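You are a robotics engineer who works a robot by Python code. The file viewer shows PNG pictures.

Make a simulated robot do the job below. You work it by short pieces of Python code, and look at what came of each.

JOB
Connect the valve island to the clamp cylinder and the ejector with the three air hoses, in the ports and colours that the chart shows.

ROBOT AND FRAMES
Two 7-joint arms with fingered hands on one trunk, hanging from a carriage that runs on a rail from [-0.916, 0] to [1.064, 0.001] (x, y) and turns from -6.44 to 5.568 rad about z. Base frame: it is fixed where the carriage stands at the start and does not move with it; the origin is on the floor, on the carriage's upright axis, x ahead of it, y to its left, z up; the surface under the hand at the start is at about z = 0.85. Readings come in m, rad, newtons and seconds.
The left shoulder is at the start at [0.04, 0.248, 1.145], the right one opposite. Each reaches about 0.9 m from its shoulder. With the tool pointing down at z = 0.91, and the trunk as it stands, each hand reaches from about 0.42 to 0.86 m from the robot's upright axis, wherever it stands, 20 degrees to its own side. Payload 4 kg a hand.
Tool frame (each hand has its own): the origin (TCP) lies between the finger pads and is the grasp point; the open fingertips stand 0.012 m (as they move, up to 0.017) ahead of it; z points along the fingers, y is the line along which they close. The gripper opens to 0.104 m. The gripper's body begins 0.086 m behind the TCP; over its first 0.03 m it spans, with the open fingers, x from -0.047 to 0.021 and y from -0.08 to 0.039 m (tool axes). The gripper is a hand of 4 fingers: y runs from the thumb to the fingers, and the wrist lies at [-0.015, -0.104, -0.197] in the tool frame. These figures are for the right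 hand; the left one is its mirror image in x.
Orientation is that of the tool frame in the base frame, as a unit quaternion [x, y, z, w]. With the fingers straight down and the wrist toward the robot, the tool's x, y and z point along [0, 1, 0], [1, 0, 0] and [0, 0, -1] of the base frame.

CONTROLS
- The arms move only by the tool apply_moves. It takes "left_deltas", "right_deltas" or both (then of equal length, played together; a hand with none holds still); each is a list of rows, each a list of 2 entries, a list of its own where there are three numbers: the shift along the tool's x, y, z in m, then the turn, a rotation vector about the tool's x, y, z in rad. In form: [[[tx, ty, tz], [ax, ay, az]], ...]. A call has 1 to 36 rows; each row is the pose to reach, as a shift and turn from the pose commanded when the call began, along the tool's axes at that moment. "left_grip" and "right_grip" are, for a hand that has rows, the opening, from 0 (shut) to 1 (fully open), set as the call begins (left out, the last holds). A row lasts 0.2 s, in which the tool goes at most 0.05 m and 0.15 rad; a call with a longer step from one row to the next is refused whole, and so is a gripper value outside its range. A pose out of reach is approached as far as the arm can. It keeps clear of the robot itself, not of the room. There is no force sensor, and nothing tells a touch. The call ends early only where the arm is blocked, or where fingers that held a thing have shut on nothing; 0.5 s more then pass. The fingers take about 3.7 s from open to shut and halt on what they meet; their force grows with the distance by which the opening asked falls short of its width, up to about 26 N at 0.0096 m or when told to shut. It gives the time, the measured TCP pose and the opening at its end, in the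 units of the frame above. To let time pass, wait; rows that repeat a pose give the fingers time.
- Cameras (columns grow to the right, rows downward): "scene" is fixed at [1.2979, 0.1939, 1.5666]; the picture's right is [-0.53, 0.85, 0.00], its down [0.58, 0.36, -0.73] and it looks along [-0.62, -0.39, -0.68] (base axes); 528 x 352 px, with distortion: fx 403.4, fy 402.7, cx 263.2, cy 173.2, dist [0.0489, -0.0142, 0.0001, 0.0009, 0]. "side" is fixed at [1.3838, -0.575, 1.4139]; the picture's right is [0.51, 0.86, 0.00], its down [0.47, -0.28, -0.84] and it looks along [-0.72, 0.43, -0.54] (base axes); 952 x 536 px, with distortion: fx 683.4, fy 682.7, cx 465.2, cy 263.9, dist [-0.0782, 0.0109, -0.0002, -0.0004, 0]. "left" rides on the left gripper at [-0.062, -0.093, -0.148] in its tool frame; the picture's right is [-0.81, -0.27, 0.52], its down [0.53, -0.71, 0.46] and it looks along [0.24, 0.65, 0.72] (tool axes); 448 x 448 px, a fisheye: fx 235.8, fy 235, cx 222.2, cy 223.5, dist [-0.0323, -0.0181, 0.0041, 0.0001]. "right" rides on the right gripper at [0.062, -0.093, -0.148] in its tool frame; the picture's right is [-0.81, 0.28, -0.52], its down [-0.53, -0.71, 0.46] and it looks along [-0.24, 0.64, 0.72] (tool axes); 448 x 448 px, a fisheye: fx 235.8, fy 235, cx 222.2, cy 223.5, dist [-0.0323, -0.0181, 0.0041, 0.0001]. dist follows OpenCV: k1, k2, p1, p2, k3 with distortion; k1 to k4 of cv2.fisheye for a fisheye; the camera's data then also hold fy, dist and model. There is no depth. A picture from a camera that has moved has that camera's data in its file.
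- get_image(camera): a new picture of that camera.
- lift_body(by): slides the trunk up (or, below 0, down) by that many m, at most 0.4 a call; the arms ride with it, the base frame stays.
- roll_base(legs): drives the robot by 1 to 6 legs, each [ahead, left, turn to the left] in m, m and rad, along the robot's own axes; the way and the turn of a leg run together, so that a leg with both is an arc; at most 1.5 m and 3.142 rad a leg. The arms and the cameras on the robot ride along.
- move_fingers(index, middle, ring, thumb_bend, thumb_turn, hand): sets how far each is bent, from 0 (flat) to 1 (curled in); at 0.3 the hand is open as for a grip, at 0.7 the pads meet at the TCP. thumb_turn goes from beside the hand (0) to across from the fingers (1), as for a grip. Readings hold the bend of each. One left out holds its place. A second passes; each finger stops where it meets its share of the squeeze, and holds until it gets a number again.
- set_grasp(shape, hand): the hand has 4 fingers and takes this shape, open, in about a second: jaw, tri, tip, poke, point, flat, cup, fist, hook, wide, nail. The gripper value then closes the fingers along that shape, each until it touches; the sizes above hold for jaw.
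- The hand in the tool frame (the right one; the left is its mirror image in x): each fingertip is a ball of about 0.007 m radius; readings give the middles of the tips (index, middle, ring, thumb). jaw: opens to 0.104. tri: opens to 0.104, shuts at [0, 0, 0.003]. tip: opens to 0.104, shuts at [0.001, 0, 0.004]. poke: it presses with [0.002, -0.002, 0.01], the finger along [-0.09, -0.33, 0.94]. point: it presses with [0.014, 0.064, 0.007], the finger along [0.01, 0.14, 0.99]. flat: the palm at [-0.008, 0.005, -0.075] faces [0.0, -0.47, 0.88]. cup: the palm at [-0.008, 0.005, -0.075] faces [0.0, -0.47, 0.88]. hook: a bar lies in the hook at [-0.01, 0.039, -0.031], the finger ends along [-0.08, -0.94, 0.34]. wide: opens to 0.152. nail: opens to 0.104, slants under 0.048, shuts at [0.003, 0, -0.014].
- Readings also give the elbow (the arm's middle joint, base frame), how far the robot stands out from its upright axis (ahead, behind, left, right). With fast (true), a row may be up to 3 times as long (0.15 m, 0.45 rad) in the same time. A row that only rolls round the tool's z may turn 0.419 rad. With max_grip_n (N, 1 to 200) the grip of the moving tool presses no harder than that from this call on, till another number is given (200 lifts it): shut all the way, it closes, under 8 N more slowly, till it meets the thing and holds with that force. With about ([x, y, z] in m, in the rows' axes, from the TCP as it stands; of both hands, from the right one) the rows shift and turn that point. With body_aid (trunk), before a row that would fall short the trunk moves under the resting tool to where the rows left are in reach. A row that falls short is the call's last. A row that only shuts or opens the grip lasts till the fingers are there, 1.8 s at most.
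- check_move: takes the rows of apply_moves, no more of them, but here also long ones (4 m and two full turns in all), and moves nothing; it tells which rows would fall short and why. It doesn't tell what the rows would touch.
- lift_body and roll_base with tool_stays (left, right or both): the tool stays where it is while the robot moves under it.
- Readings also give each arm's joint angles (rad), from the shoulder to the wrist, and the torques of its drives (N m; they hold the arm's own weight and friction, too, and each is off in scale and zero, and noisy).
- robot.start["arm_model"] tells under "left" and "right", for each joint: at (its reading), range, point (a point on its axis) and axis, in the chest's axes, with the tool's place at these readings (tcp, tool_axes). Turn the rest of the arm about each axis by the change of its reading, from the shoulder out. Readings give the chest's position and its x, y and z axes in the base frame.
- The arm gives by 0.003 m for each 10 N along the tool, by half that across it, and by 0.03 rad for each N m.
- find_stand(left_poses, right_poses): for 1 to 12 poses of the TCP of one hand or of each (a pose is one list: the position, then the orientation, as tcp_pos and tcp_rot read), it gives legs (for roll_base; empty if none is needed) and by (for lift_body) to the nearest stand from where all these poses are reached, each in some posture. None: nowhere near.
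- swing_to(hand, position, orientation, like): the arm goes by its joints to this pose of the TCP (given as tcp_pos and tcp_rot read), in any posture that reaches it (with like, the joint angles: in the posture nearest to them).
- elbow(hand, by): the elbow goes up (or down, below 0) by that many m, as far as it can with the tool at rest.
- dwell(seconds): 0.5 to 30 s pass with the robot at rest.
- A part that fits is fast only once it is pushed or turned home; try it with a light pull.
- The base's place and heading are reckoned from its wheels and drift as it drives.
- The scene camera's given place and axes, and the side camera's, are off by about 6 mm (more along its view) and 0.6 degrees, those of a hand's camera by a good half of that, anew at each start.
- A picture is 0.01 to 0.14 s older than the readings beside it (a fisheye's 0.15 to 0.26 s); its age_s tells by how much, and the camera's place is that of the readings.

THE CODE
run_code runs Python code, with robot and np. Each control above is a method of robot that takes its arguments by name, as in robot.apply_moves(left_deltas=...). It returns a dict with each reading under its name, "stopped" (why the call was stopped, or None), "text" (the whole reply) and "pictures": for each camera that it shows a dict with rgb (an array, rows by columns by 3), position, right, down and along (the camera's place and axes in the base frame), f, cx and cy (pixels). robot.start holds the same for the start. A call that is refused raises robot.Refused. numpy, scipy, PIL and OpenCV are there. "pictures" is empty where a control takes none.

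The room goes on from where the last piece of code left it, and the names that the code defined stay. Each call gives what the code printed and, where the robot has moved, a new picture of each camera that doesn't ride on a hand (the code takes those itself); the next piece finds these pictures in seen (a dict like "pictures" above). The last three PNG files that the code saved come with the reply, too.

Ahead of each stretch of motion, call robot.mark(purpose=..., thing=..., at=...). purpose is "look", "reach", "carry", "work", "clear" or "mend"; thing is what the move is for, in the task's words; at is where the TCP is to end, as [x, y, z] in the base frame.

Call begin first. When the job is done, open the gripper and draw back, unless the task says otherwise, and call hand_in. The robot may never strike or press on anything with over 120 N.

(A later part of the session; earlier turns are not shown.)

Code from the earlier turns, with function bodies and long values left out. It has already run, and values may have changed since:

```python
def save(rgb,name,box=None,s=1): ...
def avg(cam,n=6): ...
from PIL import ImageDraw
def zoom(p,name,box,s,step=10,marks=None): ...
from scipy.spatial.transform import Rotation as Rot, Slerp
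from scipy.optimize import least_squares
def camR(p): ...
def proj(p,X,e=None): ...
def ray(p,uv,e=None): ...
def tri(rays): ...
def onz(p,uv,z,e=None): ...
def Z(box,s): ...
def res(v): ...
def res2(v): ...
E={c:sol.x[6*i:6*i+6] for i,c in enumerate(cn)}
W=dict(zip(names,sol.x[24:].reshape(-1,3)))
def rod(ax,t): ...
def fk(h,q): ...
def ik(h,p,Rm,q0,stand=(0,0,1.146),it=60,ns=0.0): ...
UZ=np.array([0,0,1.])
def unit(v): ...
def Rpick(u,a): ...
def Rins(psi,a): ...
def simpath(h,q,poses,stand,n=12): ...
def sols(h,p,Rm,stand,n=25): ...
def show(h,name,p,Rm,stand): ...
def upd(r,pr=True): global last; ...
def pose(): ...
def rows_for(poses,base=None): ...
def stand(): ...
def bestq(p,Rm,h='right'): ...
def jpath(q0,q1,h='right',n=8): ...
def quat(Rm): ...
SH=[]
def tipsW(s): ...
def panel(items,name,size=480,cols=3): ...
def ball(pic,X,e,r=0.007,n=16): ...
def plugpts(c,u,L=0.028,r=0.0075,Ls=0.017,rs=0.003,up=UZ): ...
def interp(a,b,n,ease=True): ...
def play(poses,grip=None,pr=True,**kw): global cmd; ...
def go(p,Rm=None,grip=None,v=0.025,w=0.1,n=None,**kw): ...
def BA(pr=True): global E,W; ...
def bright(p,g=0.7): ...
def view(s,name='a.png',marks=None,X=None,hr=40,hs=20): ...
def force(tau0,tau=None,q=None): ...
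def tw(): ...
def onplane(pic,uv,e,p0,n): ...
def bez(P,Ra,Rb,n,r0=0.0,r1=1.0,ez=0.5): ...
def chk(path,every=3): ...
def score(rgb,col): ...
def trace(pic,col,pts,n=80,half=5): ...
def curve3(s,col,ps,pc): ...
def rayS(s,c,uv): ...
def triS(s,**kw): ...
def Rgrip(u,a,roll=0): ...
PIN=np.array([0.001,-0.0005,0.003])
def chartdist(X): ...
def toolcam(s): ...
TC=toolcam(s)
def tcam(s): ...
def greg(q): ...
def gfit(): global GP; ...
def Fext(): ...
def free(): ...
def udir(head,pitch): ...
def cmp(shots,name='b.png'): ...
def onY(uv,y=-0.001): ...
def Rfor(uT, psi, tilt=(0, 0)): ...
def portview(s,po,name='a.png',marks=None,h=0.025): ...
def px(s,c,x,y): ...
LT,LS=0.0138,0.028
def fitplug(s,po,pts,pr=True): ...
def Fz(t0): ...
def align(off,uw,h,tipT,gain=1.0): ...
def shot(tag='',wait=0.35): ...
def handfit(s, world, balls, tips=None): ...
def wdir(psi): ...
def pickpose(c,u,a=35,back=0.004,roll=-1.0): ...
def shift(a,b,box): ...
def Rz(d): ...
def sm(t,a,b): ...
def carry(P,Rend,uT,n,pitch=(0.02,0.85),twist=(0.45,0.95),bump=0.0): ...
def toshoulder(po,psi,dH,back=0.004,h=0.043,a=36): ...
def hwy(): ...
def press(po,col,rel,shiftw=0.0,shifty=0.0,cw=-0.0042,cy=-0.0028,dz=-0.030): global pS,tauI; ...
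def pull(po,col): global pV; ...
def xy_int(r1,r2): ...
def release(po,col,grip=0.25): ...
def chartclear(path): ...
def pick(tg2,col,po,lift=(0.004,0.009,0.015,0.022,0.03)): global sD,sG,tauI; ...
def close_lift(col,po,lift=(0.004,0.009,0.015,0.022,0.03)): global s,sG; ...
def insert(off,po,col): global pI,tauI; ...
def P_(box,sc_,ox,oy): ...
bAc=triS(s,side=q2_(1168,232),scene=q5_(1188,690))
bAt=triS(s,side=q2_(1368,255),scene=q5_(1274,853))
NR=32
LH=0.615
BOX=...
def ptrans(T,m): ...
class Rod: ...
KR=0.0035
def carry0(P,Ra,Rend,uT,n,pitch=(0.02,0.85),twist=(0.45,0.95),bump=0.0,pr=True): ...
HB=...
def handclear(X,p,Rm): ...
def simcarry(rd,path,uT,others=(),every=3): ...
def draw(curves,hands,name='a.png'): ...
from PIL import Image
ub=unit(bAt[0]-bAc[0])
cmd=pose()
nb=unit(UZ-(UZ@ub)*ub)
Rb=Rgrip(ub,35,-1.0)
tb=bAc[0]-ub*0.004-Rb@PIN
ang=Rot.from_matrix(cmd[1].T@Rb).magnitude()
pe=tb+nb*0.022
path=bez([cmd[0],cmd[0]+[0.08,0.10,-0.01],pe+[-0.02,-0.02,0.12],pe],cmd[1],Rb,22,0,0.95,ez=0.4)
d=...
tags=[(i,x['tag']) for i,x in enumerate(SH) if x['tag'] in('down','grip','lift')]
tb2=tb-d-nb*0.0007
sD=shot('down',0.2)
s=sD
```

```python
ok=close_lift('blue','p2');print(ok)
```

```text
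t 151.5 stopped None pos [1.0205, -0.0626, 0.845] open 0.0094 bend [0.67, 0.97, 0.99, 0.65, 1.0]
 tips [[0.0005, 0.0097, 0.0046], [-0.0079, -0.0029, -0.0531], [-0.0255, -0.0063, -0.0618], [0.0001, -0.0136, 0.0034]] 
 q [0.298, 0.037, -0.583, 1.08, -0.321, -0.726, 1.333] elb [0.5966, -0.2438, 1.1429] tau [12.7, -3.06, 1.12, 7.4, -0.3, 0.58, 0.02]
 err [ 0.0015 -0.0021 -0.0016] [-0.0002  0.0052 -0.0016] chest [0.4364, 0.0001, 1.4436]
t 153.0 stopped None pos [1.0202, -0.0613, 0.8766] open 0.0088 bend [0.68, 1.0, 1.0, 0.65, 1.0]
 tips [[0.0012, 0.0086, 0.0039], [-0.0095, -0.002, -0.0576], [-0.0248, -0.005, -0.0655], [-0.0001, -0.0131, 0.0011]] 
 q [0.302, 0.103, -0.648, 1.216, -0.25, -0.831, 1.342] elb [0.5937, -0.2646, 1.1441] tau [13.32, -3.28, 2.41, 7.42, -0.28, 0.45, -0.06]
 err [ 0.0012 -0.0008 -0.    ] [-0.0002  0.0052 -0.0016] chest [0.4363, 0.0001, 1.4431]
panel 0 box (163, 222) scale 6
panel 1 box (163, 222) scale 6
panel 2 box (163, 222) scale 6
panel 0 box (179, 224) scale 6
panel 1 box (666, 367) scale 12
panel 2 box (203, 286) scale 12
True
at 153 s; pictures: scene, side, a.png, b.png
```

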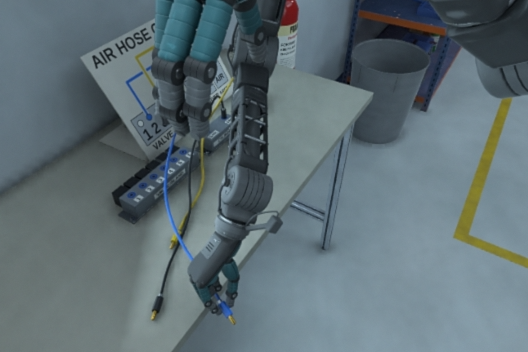

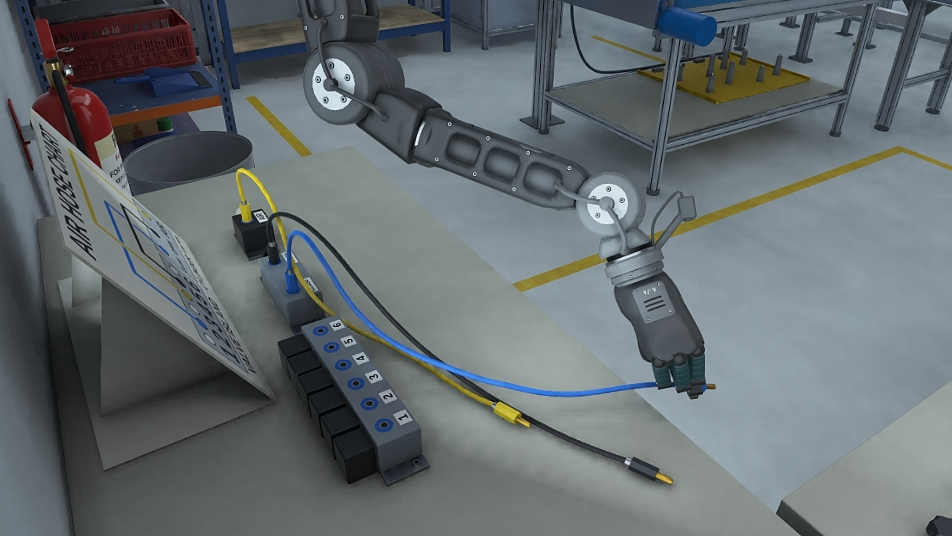

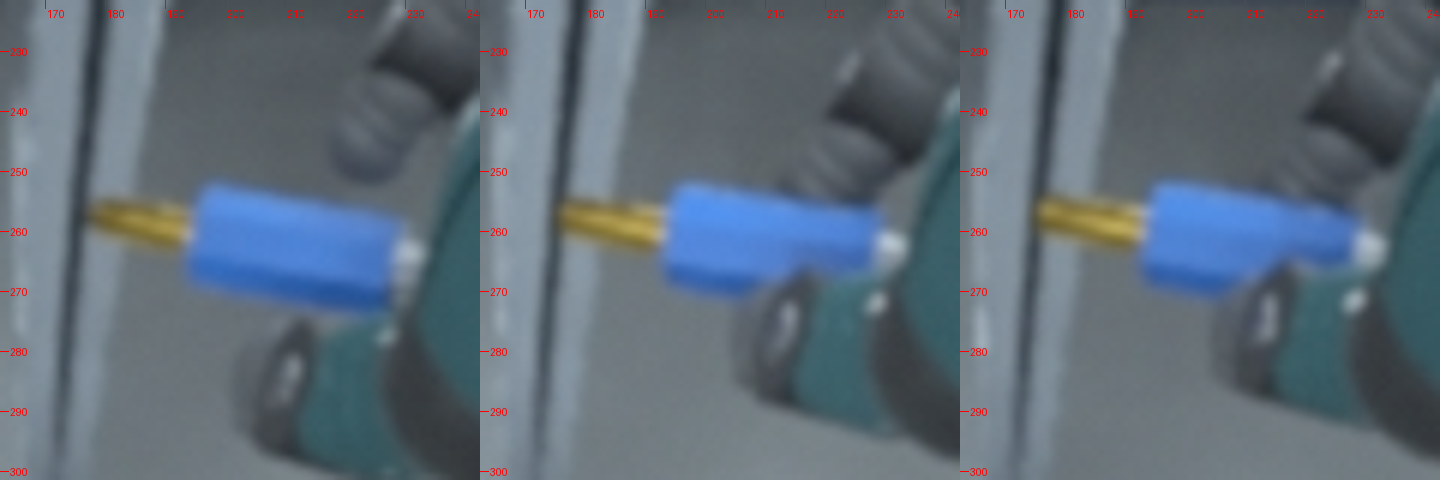

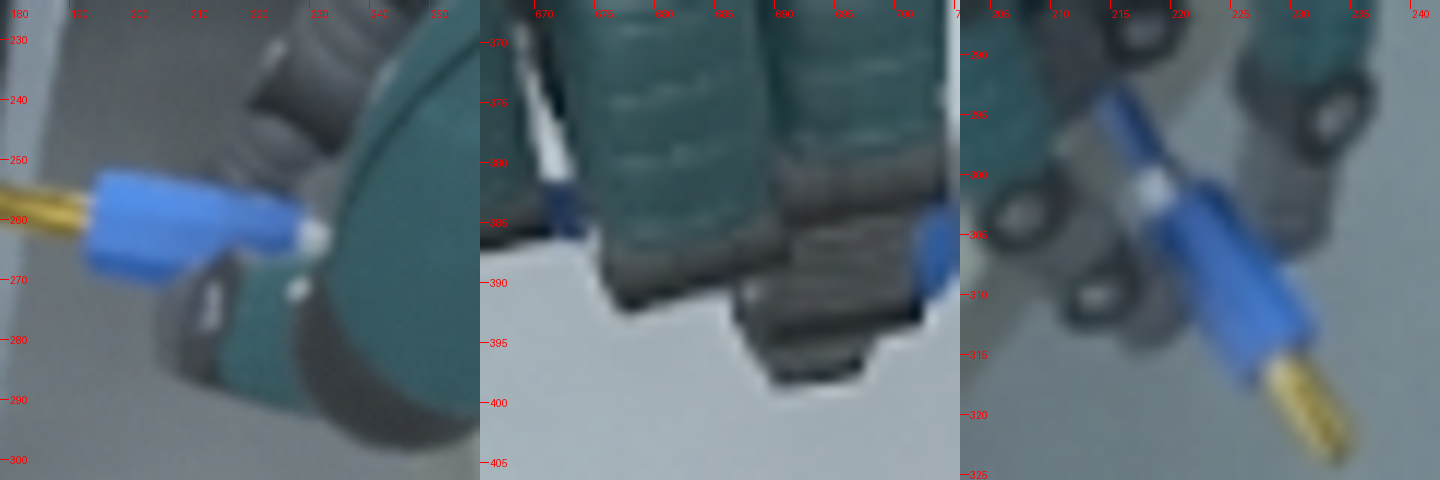

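```python
print(LH,NR,HB,BOX)
C=curve3(s,'blue',[(289,268),(289,243),(298,233),(320,252),(350,300),(400,350),(470,379),(560,393),(650,384)],[(207,124),(204,111),(196,107),(181,118),(170,150),(166,190),(172,222),(189,256),(214,293)])
print(C[::3].round(3))
uTb=unit([np.cos(np.radians(34)),0,np.sin(np.radians(34))])
x0=W['close']+[0,0,0.033]
pts=np.r_[[x0],C[2:-3,:3],[cmd[0]+cmd[1]@(PIN-uTb*0.014)]]
import copy
rd0=Rod(x0,pts,k=KR)
X0=simcarry(rd0,[cmd],uTb,every=1)[-1]
def overlay(s,curves,name='b.png'):
    im=Image.fromarray(s['side']['rgb']).resize((1428,804),Image.LANCZOS);dd=ImageDraw.Draw(im)
    for X in curves:
        for m in proj(s['side'],X,E['side'])*1.5: dd.ellipse([m[0]-2,m[1]-2,m[0]+2,m[1]+2],outline=(255,0,0))
    im.save(name)
overlay(s,[X0])
```

```text
0.615 32 [([-0.015, -0.104, -0.197], 0.06), ([-0.015, -0.06, -0.14], 0.042), ([-0.012, -0.02, -0.105], 0.035), ([-0.012, 0.015, -0.075], 0.035), ([-0.03, 0.005, -0.05], 0.014), ([-0.012, 0.005, -0.045], 0.014), ([0.01, -0.035, -0.06], 0.015), ([0.066, -0.102, -0.158], 0.026)] [((0.7135, -0.44, 0.85), (0.936, -0.357, 0.8965)), ((0.533, -0.406, 0.85), (0.657, -0.357, 0.8965)), ((0.388, -0.406, 0.85), (0.441, -0.358, 0.8965))]
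[[ 0.639 -0.389  0.932  0.   ]
 [ 0.689 -0.39   1.005  0.003]
 [ 0.735 -0.377  1.     0.   ]
 [ 0.779 -0.374  0.983  0.   ]
 [ 0.803 -0.36   0.956  0.   ]
 [ 0.831 -0.35   0.93   0.   ]
 [ 0.868 -0.332  0.926  0.   ]
 [ 0.899 -0.311  0.917  0.   ]
 [ 0.911 -0.278  0.89   0.   ]
 [ 0.933 -0.247  0.898  0.   ]
 [ 0.958 -0.218  0.893  0.   ]
 [ 0.962 -0.169  0.87   0.   ]
 [ 0.986 -0.14   0.883  0.   ]
 [ 0.995 -0.093  0.876  0.   ]]
0 [ 1.019 -0.06   0.877] apex [ 0.724 -0.379  1.013] piv -5 lat 1 tw -0.7 clr 0.018/4 []
at 153 s; pictures: b.png
```

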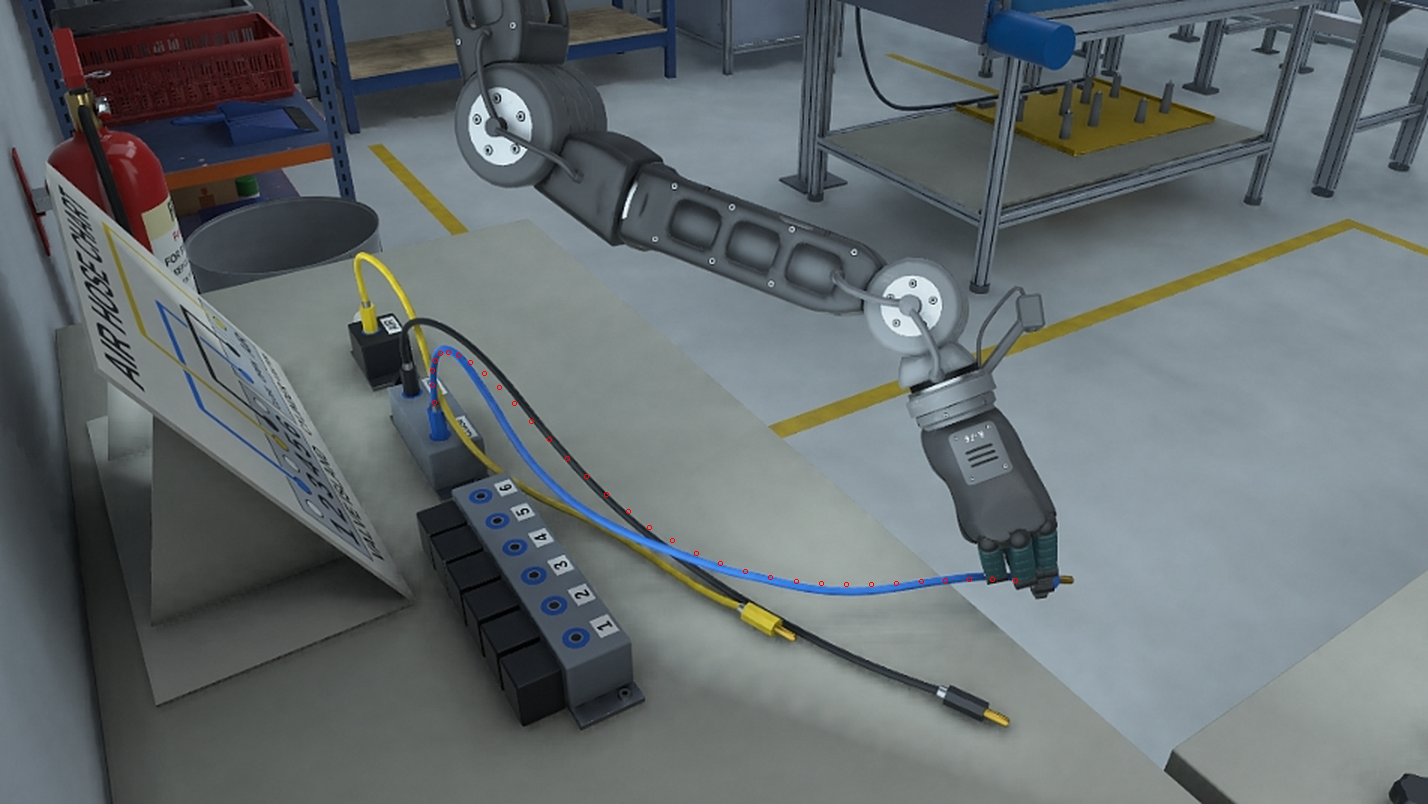

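```python
tipT=PIN+uTb*(0.004+0.014+LT)+[0,-0.001,0];print(tipT)
res=[]
for psi,bump in ((95,0),(95,-25),(110,-25),(120,-25)):
    R2=Rfor(uTb,psi);tgt=W['p2']+[0,0,0.014]-R2@tipT-[0.0015,0,0.0005]
    path=carry([cmd[0],cmd[0]+[0,-0.04,0.13],tgt+[0.07,0.06,0.13],tgt],R2,uTb,24,pitch=(0.05,0.9),twist=(0.1,0.9),bump=bump)
    rd=copy.deepcopy(rd0);print(psi,bump);Xs=simcarry(rd,path,uTb,every=3);res.append((path,Xs))
path,Xs=res[2]
draw([(X,'lightblue',1) for X in Xs[::3]]+[(r[1][-1],c,3) for r,c in zip(res,('red','orange','blue','purple'))],[path[11],path[-1]])
```

```text
[ 0.0274 -0.0015  0.0208]
twist 18.9025122001656
95 0
2 [ 1.018 -0.074  0.907] apex [ 0.74  -0.389  1.021] piv -5 lat 2 tw -0.8 clr 0.018/4 []
5 [ 1.011 -0.104  0.946] apex [ 0.768 -0.406  1.036] piv -6 lat 3 tw -0.9 clr 0.019/4 []
8 [ 0.997 -0.153  0.983] apex [ 0.807 -0.43   1.063] piv -6 lat 3 tw -0.9 clr 0.018/4 []
11 [ 0.975 -0.217  1.008] apex [ 0.885 -0.423  1.106] piv -6 lat 2 tw -1.0 clr 0.018/4 []
14 [ 0.948 -0.282  1.014] apex [ 0.852 -0.457  1.143] piv -6 lat 1 tw -1.2 clr 0.018/4 []
17 [ 0.92  -0.335  1.   ] apex [ 0.822 -0.467  1.166] piv -5 lat 1 tw -1.7 clr 0.017/4 []
20 [ 0.896 -0.37   0.973] apex [ 0.785 -0.446  1.181] piv -2 lat 1 tw -2.2 clr 0.015/4 []
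23 [ 0.879 -0.388  0.945] apex [ 0.765 -0.424  1.18 ] piv -0 lat 2 tw -2.5 clr 0.013/4 []
twist 18.9025122001656
95 -25
2 [ 1.018 -0.074  0.907] apex [ 0.738 -0.389  1.022] piv -5 lat 3 tw -0.8 clr 0.018/4 []
5 [ 1.011 -0.104  0.946] apex [ 0.762 -0.408  1.046] piv -5 lat 5 tw -0.8 clr 0.018/4 []
8 [ 0.997 -0.153  0.983] apex [ 0.823 -0.405  1.093] piv -4 lat 5 tw -0.5 clr 0.016/4 []
11 [ 0.975 -0.217  1.008] apex [ 0.826 -0.42   1.136] piv -4 lat 4 tw -0.5 clr 0.016/4 []
14 [ 0.948 -0.282  1.014] apex [ 0.838 -0.442  1.157] piv -5 lat 3 tw -0.9 clr 0.017/4 []
17 [ 0.92  -0.335  1.   ] apex [ 0.818 -0.463  1.169] piv -5 lat 1 tw -1.6 clr 0.016/4 []
20 [ 0.896 -0.37   0.973] apex [ 0.784 -0.446  1.181] piv -2 lat 1 tw -2.2 clr 0.015/4 []
23 [ 0.879 -0.388  0.945] apex [ 0.765 -0.424  1.18 ] piv -0 lat 2 tw -2.5 clr 0.013/4 []
twist 3.9025122001656074
110 -25
2 [ 1.018 -0.074  0.907] apex [ 0.738 -0.39   1.022] piv -5 lat 3 tw -0.8 clr 0.018/4 []
5 [ 1.011 -0.104  0.946] apex [ 0.761 -0.407  1.047] piv -5 lat 5 tw -0.8 clr 0.018/4 []
8 [ 0.997 -0.153  0.983] apex [ 0.816 -0.397  1.102] piv -3 lat 5 tw -0.3 clr 0.016/4 []
11 [ 0.976 -0.217  1.008] apex [ 0.814 -0.404  1.148] piv -3 lat 4 tw -0.2 clr 0.015/4 []
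14 [ 0.948 -0.282  1.014] apex [ 0.811 -0.438  1.167] piv -4 lat 3 tw -0.7 clr 0.016/4 []
17 [ 0.921 -0.335  1.   ] apex [ 0.793 -0.459  1.175] piv -4 lat 2 tw -1.3 clr 0.016/4 []
20 [ 0.897 -0.37   0.973] apex [ 0.763 -0.44   1.184] piv -2 lat 1 tw -1.8 clr 0.014/4 []
23 [ 0.88  -0.388  0.945] apex [ 0.764 -0.417  1.181] piv 0 lat 2 tw -2.1 clr 0.012/4 []
twist -6.097487799834384
120 -25
2 [ 1.018 -0.074  0.907] apex [ 0.738 -0.39   1.022] piv -5 lat 3 tw -0.8 clr 0.018/4 []
5 [ 1.011 -0.104  0.946] apex [ 0.76  -0.407  1.048] piv -5 lat 5 tw -0.8 clr 0.018/4 []
8 [ 0.997 -0.153  0.983] apex [ 0.811 -0.39   1.108] piv -2 lat 5 tw -0.2 clr 0.015/4 []
11 [ 0.976 -0.217  1.008] apex [ 0.804 -0.389  1.157] piv -2 lat 3 tw -0.1 clr 0.015/4 []
14 [ 0.949 -0.282  1.014] apex [ 0.803 -0.425  1.174] piv -3 lat 3 tw -0.5 clr 0.015/4 []
17 [ 0.921 -0.336  1.   ] apex [ 0.788 -0.449  1.18 ] piv -3 lat 2 tw -1.1 clr 0.015/4 []
20 [ 0.897 -0.371  0.973] apex [ 0.761 -0.433  1.186] piv -1 lat 1 tw -1.6 clr 0.014/4 []
23 [ 0.88  -0.389  0.945] apex [ 0.763 -0.413  1.181] piv 1 lat 1 tw -1.8 clr 0.012/4 []
at 153 s; pictures: a.png
```

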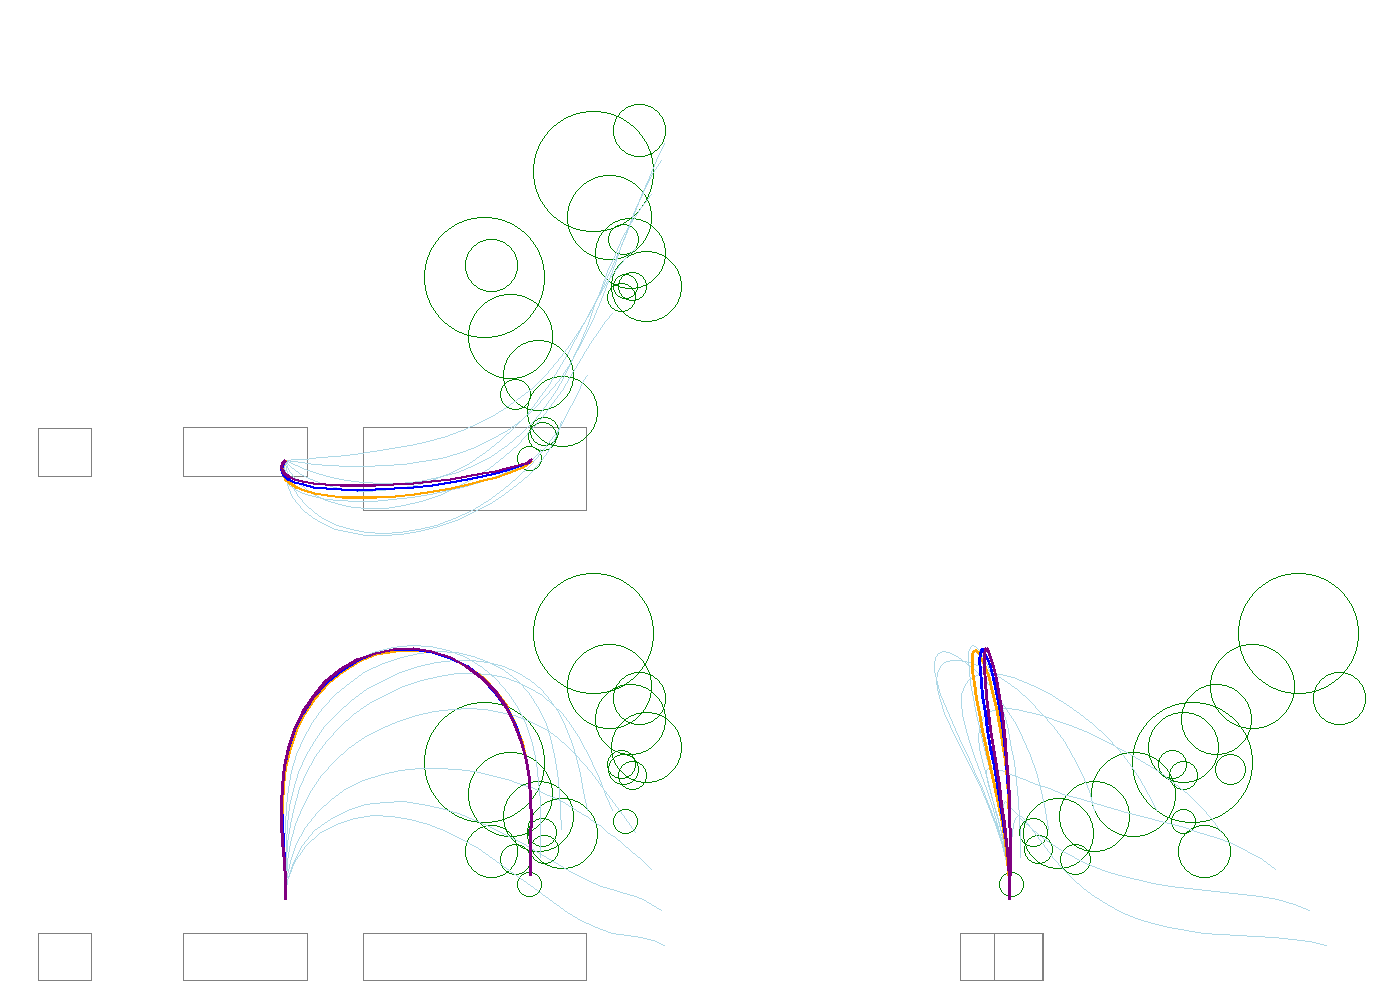

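```python
psi=92
R2=Rfor(uTb,psi);tgt=W['p2']+[0,0,0.014]-R2@tipT-[0.0015,0,0.0005]
path=carry([cmd[0],cmd[0]+[0,-0.04,0.12],tgt+[0.06,0.06,0.12],tgt],R2,uTb,27,pitch=(0.02,0.85),twist=(0.25,0.92),bump=-10)
rd=copy.deepcopy(rd0);Xs=simcarry(rd,path,uTb,every=3)
robot.mark(purpose='carry',thing='blue hose plug to port 2 of the valve island',at=tgt.round(3).tolist())
if chk(path,3):
    play(path,grip=0.0);free()
    s=shot('hover');portview(s,'p2');cmp([SH[-2],s],'b.png')
```

```text
twist 21.902512200165596
2 [ 1.018 -0.072  0.901] apex [ 0.739 -0.387  1.021] piv -5 lat 2 tw -0.8 clr 0.018/4 []
5 [ 1.013 -0.095  0.933] apex [ 0.767 -0.4    1.038] piv -5 lat 3 tw -0.8 clr 0.018/4 []
8 [ 1.001 -0.134  0.965] apex [ 0.805 -0.412  1.068] piv -5 lat 4 tw -0.7 clr 0.017/4 []
11 [ 0.983 -0.187  0.992] apex [ 0.851 -0.409  1.108] piv -5 lat 3 tw -0.6 clr 0.017/4 []
14 [ 0.959 -0.246  1.006] apex [ 0.841 -0.43   1.142] piv -5 lat 2 tw -0.8 clr 0.017/4 []
17 [ 0.934 -0.301  1.005] apex [ 0.833 -0.443  1.164] piv -5 lat 1 tw -1.3 clr 0.017/4 []
20 [ 0.911 -0.344  0.991] apex [ 0.793 -0.448  1.18 ] piv -3 lat 0 tw -1.8 clr 0.015/4 []
23 [ 0.892 -0.373  0.968] apex [ 0.763 -0.431  1.185] piv -1 lat 1 tw -2.3 clr 0.014/4 []
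26 [ 0.879 -0.388  0.945] apex [ 0.765 -0.426  1.179] piv -0 lat 2 tw -2.6 clr 0.013/4 []
max step 0.021824680214447934 0.08169209151372678
[ 1.018 -0.072  0.901] cam [ 0.942 -0.009  1.059] wr [ 0.894 -0.082  1.086]
[ 1.013 -0.095  0.933] cam [ 0.953 -0.007  1.084] wr [ 0.903 -0.072  1.126]
[ 1.001 -0.134  0.965] cam [ 0.959 -0.019  1.104] wr [ 0.913 -0.074  1.161]
[ 0.983 -0.187  0.992] cam [ 0.952 -0.048  1.11 ] wr [ 0.914 -0.092  1.182]
[ 0.959 -0.246  1.006] cam [ 0.925 -0.089  1.098] wr [ 0.899 -0.12   1.181]
[ 0.934 -0.301  1.005] cam [ 0.883 -0.135  1.07 ] wr [ 0.866 -0.154  1.159]
[ 0.911 -0.344  0.991] cam [ 0.839 -0.179  1.033] wr [ 0.827 -0.186  1.124]
[ 0.892 -0.373  0.968] cam [ 0.807 -0.211  0.999] wr [ 0.795 -0.213  1.09 ]
[ 0.879 -0.388  0.945] cam [ 0.792 -0.227  0.976] wr [ 0.781 -0.229  1.068]
every row is in reach
t 159.4 stopped None pos [0.8802, -0.3864, 0.9445] open 0.0088 bend [0.68, 1.0, 1.0, 0.65, 1.0]
 tips [[0.0012, 0.0086, 0.0039], [-0.0095, -0.002, -0.0576], [-0.0255, -0.0041, -0.0658], [0.0011, -0.0121, 0.0035]] 
 q [0.215, 0.757, -0.965, 1.724, -0.473, -1.525, 0.724] elb [0.5464, -0.4566, 1.2016] tau [8.68, 6.24, 4.99, 5.27, -0.75, -0.17, -0.02]
 err [ 0.0011  0.0012 -0.0006] [-0.0031 -0.0034 -0.0017] chest [0.4364, 0.0002, 1.4435]
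panel 0 box (152, 216) scale 8
panel 1 box (343, 362) scale 15
panel 2 box (125, 162) scale 24
panel 0 box (163, 222) scale 6
panel 1 box (163, 222) scale 6
at 159 s; pictures: scene, side, a.png, b.png
```

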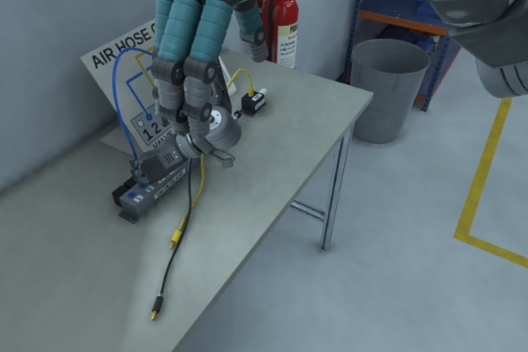

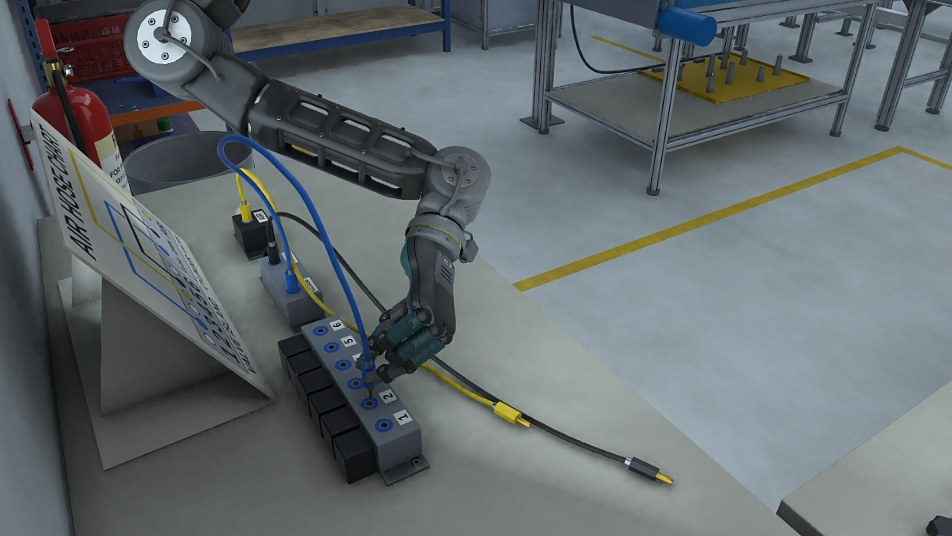

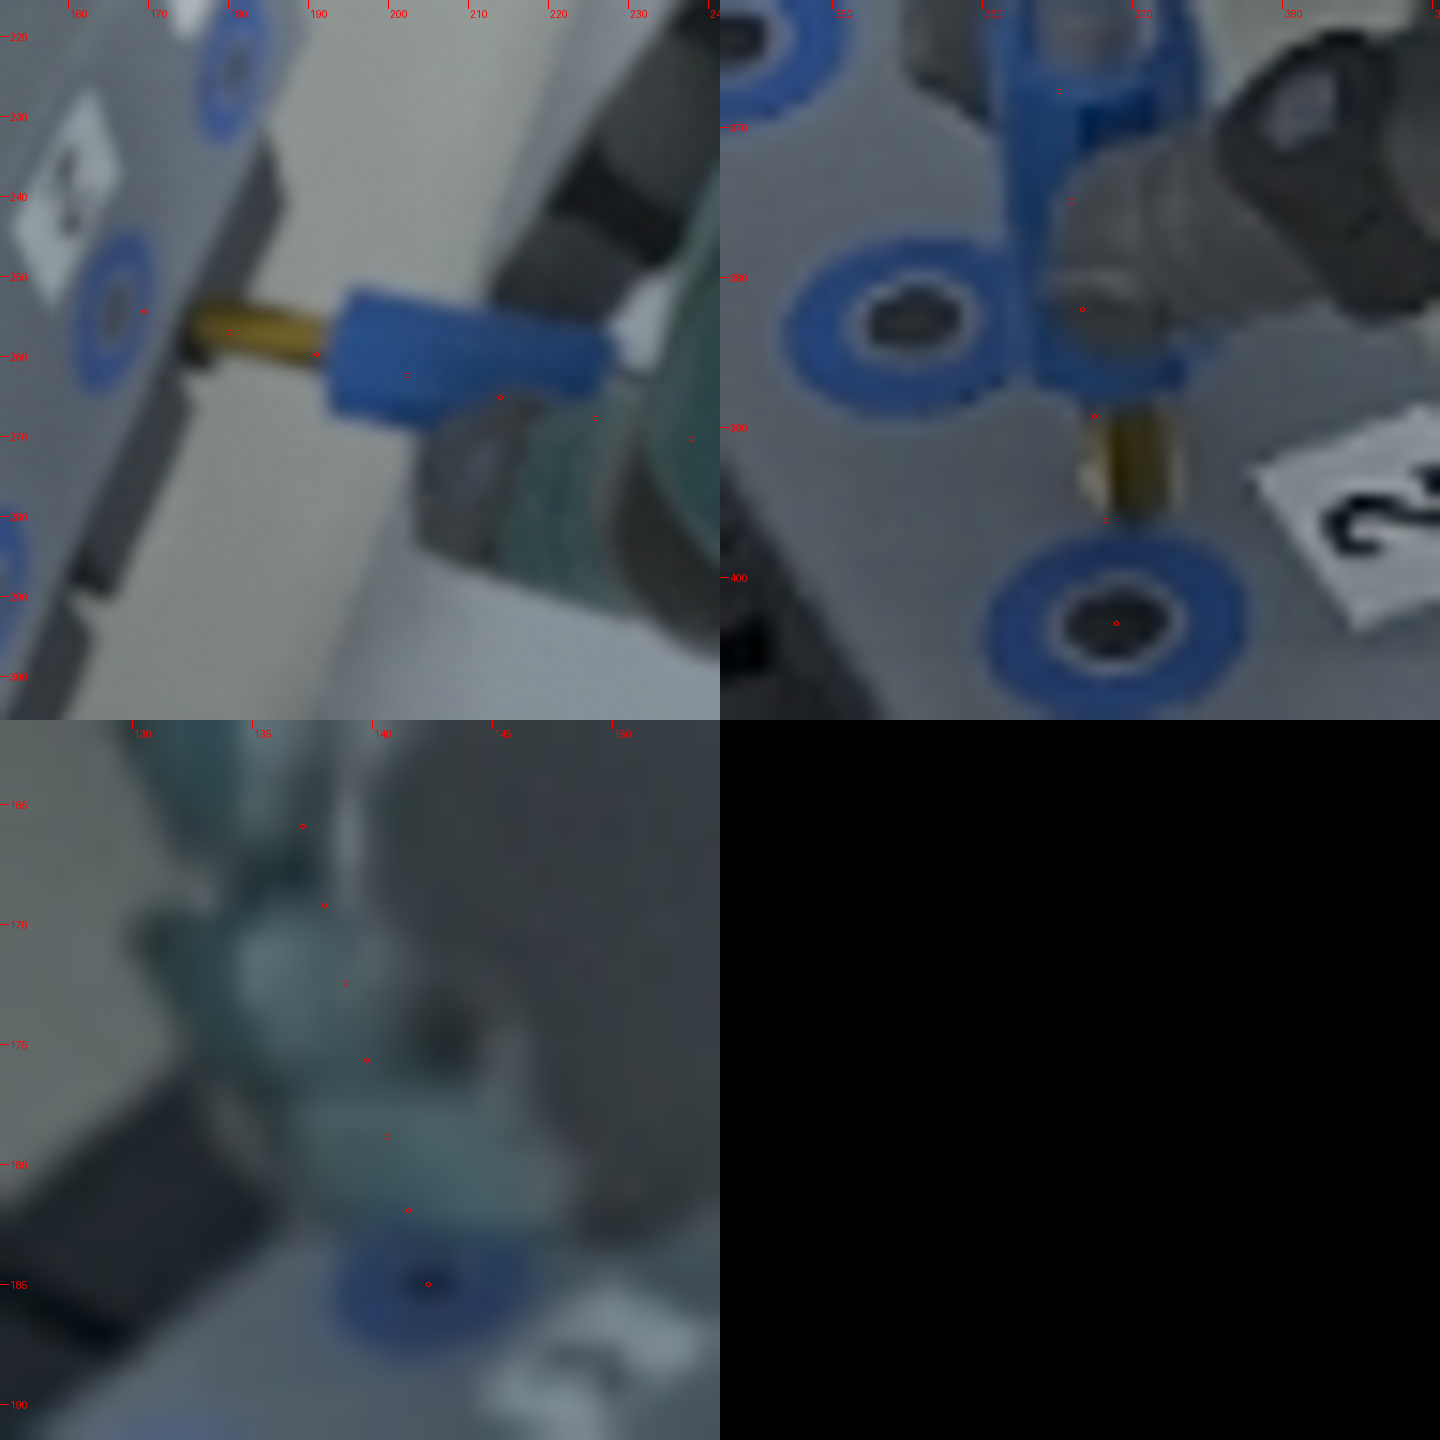

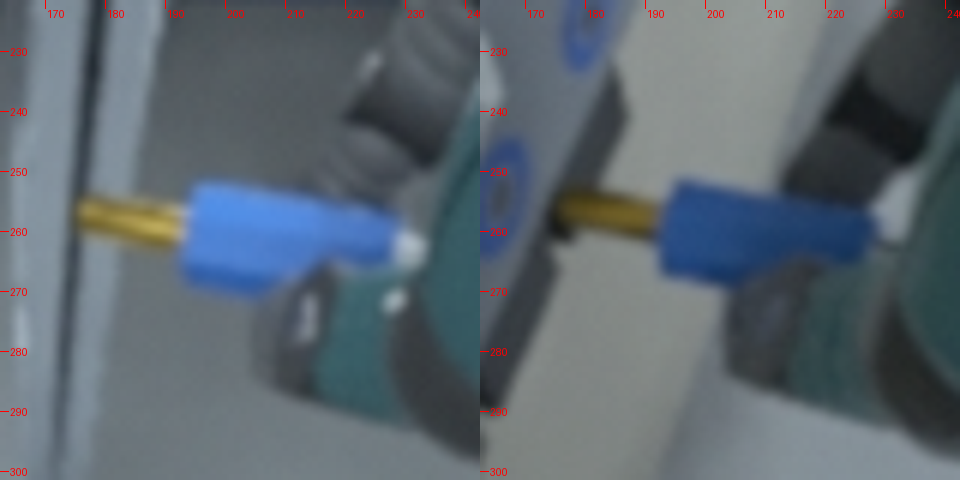

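```python
off,uw=fitplug(s,'p2',dict(right=dict(port=(114,312),tip=(212,324),front=(342,348)),side=dict(port=(1116,623),tip=(1134,489),front=(1123,340),rear=(1095,32))))
t=W['p2']+off;M=plugpts(t-uw*(LT+LS/2),uw,r=0.0073,Ls=0.017,up=np.array([0,1.,0]))
panel([(bright(s[c],0.6),proj(s[c],W['p2']+[0,0,0.03],E[c])[0],hh,proj(s[c],M,E[c])+s['sh'][c]) for c,hh in (('right',45),('side',30))],'a.png',size=720,cols=2)
```

```text
tip ball offset mm [ 0.43  2.32 12.34] +- [0.32 0.26 0.28] lean deg [-0.4 -0.7] +- [1.2 0.7] res [ 0.8  0.6 -0.3 -1.2  0.2 -0.3 -0.4  0.2 -0.5 -0.3 -0.  -0.1]
panel 0 box (157, 217) scale 8
panel 1 box (337, 352) scale 12
at 159 s; pictures: a.png
```

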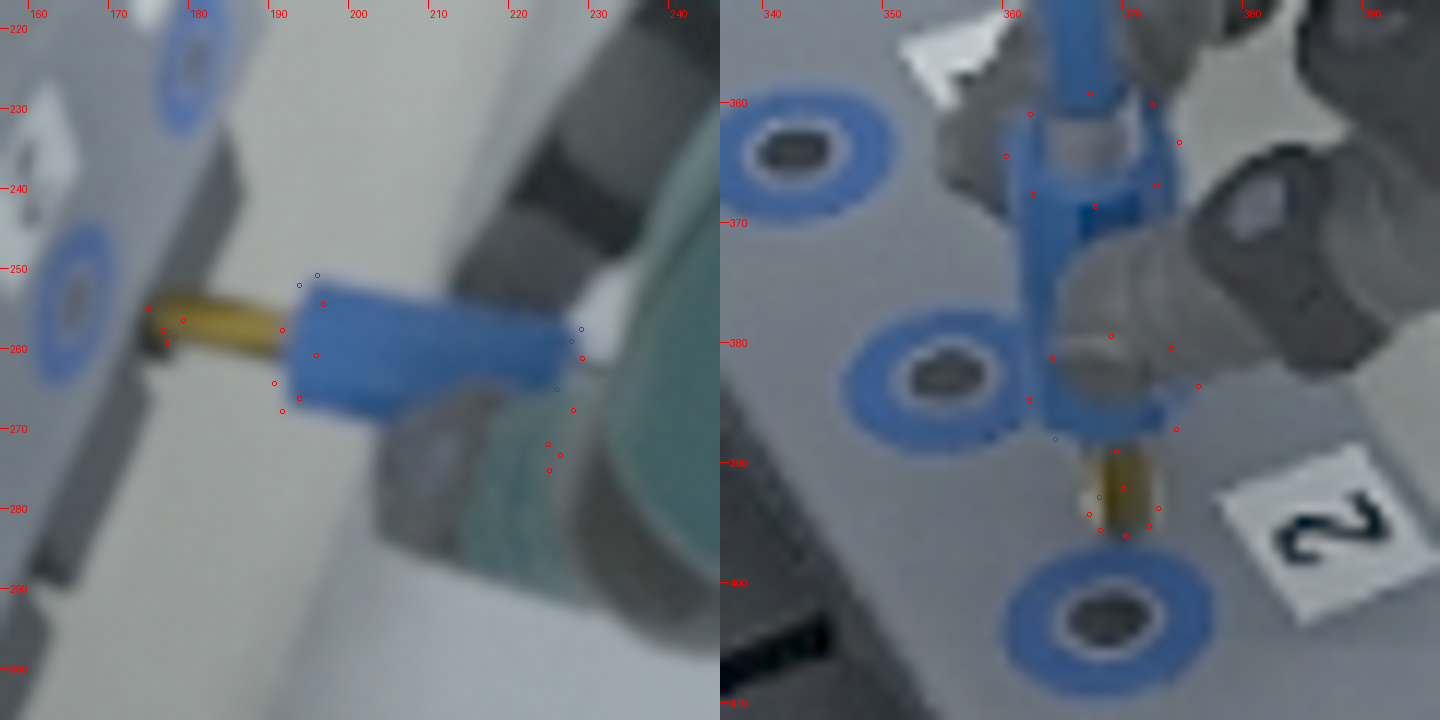

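```python
from scipy.ndimage import map_coordinates
def avg(c,n=6):
    ps=[robot.get_image(camera=c)['pictures'][c] for i in range(n)];p=dict(ps[0]);p['rgb']=np.mean([x['rgb'] for x in ps],0).round().astype(np.uint8);return p
def strip(s,po,name='a.png',g=0.6,lo=-0.008,hi=0.068,hw=0.018,res=1e-4,cams=('right','side')):
    # rectified view: the vertical through the port is the centre line, 10 px per mm
    out=[]
    for c in cams:
        pic=s[c];v=unit((np.array(pic['position'])-W[po])*[1,1,0]);e=np.cross(UZ,v)
        A,Z=np.meshgrid(np.arange(-hw,hw,res),np.arange(hi,lo,-res));X=W[po]+A.reshape(-1,1)*e+Z.reshape(-1,1)*UZ
        m=proj(pic,X,E[c])+s.get('sh',{}).get(c,0)
        im=np.stack([map_coordinates(pic['rgb'][...,k].astype(float),[m[:,1],m[:,0]],order=3).reshape(A.shape) for k in range(3)],-1)
        im=Image.fromarray((255*np.clip(im/255,0,1)**g).astype(np.uint8));dd=ImageDraw.Draw(im)
        for a in (-0.007,0,0.007):
            for yy in range(0,im.height,20): dd.line([((a+hw)/res,yy),((a+hw)/res,yy+4)],fill=(255,0,0))
        dd.text((5,5),c+' right=%s'%e.round(2),fill=(255,0,0));out.append(np.array(im))
    Image.fromarray(np.concatenate(out,1)).resize((int(1.5*sum(o.shape[1] for o in out)),int(1.5*out[0].shape[0])),Image.LANCZOS).save(name)
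strip(s,'p2')
```

```text
at 159 s; pictures: a.png
```

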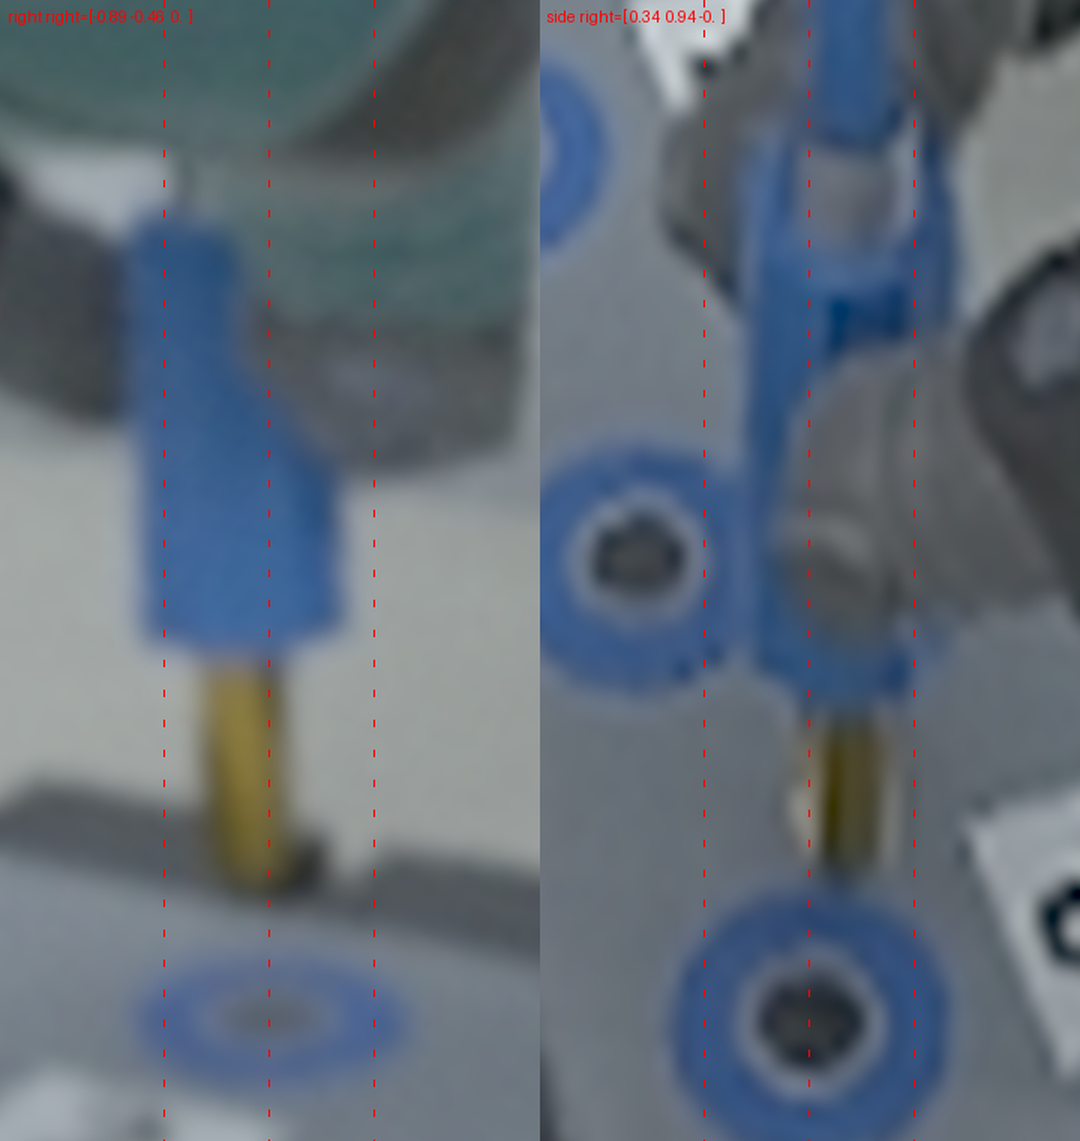

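```python
def spx(s,po,c,x,y,cams=('right','side'),hi=0.068,hw=0.018):
    pic=s[c];v=unit((np.array(pic['position'])-W[po])*[1,1,0]);e=np.cross(UZ,v)
    a=(x-540*cams.index(c)-269.5)/15000;z=hi-y/15000
    return proj(pic,W[po]+a*e+z*UZ,E[c])[0]+s.get('sh',{}).get(c,0)
def fitstrip(s,po,cams=('right','side'),**pts):
    sgc=dict(right=.3,side=.25,scene=.3)
    U={c:{k:spx(s,po,c,*v,cams=cams) for k,v in d.items()} for c,d in pts.items()}
    sh={c:(U[c]['port']-proj(s[c],W[po],E[c])[0]) if 'port' in U[c] else s.get('sh',{}).get(c,np.zeros(2)) for c in pts}
    def f(v):
        u=unit([v[3],v[4],-1]);t=W[po]+v[:3];r=[]
        for c,d in U.items():
            for k,l in (('tip',0),('front',LT),('rear',LT+LS)):
                if k in d:
                    m=proj(s[c],np.array([t-u*l,t-u*(l+.001)]),E[c]);a=unit(m[1]-m[0]);e=m[0]+sh[c]-d[k]
                    r+=[(e@a)/sgc[c]/(2 if k!='rear' else 3),(e[0]*a[1]-e[1]*a[0])/sgc[c]]
        return np.r_[r,v[3:]/0.2]
    so=least_squares(f,np.array([0,0,.015,0,0]),x_scale=[.001]*3+[.02]*2);v=so.x;sd=np.sqrt(np.diag(np.linalg.inv(so.jac.T@so.jac)))
    print('tip ball offset mm',(v[:3]*1e3).round(2),'+-',(sd[:3]*1e3).round(2),'lean deg',np.degrees(v[3:]).round(1),'+-',np.degrees(sd[3:]).round(1),'res',so.fun.round(1))
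    s['shn']=sh
    return v[:3],unit([v[3],v[4],-1])
off,uw=fitstrip(s,'p2',right=dict(port=(271,1020),tip=(251,848),front=(242,637),rear=(224,222)),side=dict(port=(810,1022),tip=(845,828),front=(850,615),rear=(847,200)))
pn,Rn=align(off,uw,0.007,tipT,0.9)
go(pn,Rn,n=4);shp=s['shn'];s=shot('al');s['sh']=shp;strip(s,'p2')
```

```text
tip ball offset mm [ 0.06  2.63 12.42] +- [0.29 0.27 0.27] lean deg [-3.   0.8] +- [0.7 0.6] res [ 0.3 -0.1  0.3 -0.3  1.2 -0.8  0.4 -0.6 -1.2  0.4 -1.8 -0.9 -0.3  0.1]
t 160.5 stopped None pos [0.8791, -0.3886, 0.9405] open 0.0088 bend [0.68, 1.0, 1.0, 0.65, 1.0]
 tips [[0.0012, 0.0086, 0.0039], [-0.0095, -0.002, -0.0576], [-0.0255, -0.0041, -0.0658], [0.0011, -0.0121, 0.0035]] 
 q [0.218, 0.763, -0.997, 1.707, -0.511, -1.525, 0.784] elb [0.5436, -0.4541, 1.1972] tau [8.84, 6.27, 4.77, 5.3, -1.0, -0.26, 0.06]
 err [0.0017 0.0012 0.0008] [-0.0012 -0.0004 -0.0006] chest [0.4364, 0.0001, 1.443]
at 161 s; pictures: scene, side, a.png
```

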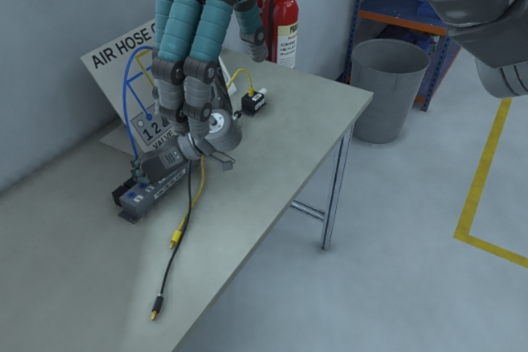

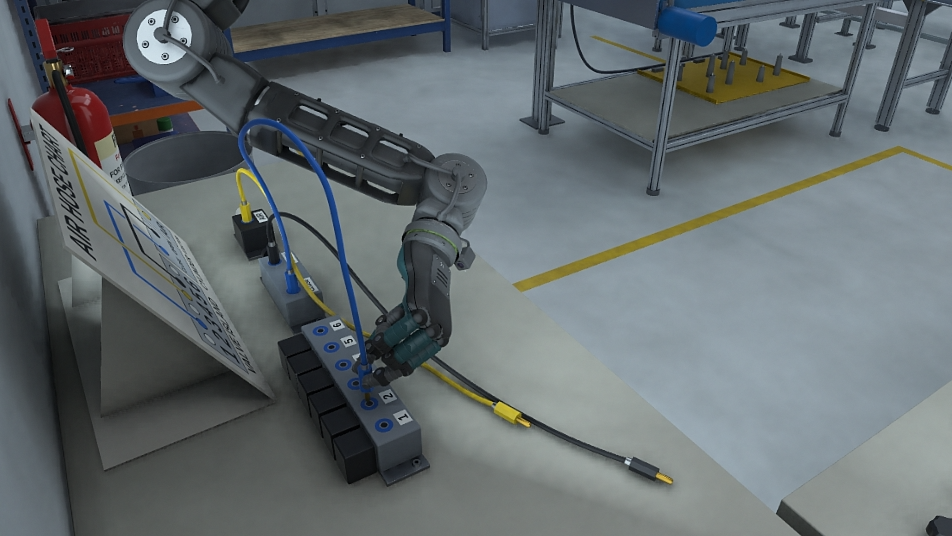

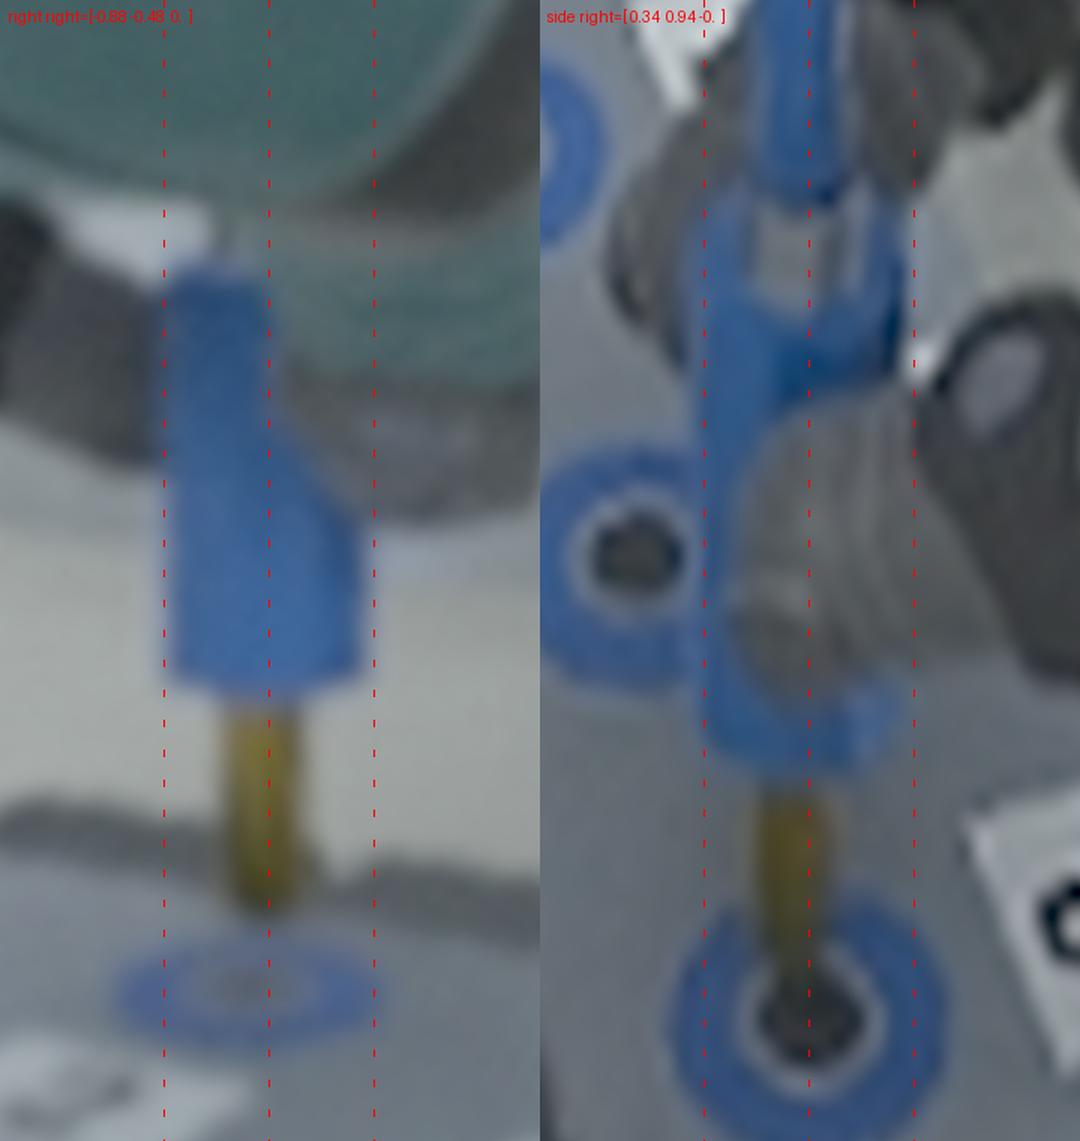

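```python
off,uw=fitstrip(s,'p2',right=dict(port=(251,995),tip=(265,872),front=(266,680),rear=(255,272)),side=dict(port=(810,1022),tip=(798,915),front=(802,680),rear=(798,265)))
insert(off,'p2','blue')
shp=s['shn'];s=shot('ins');s['sh']=shp;strip(s,'p2')
```

```text
tip ball offset mm [-0.8  -0.53  7.61] +- [0.29 0.27 0.27] lean deg [-1.   0.1] +- [0.7 0.6] res [-1.2 -0.1  0.7  0.7  1.5 -1.   1.4 -0.1 -1.5  0.7 -1.1 -0.8 -0.1  0. ]
t 162.6 stopped None pos [0.8803, -0.39, 0.9213] open 0.0087 bend [0.67, 1.0, 1.0, 0.65, 1.0]
 tips [[0.0013, 0.01, 0.0035], [-0.0095, -0.002, -0.0576], [-0.0255, -0.0041, -0.0658], [-0.0009, -0.0131, 0.0014]] 
 q [0.216, 0.726, -1.007, 1.634, -0.541, -1.494, 0.815] elb [0.547, -0.4466, 1.1923] tau [4.55, 4.82, 2.05, 3.57, 0.7, 0.37, 0.23]
 err [ 0.0023 -0.0006  0.0038] [-0.0064 -0.004   0.0013] chest [0.4376, 0.0008, 1.4444]
[ 1.2 -0.2  9.1]
at 163 s; pictures: scene, side, a.png
```

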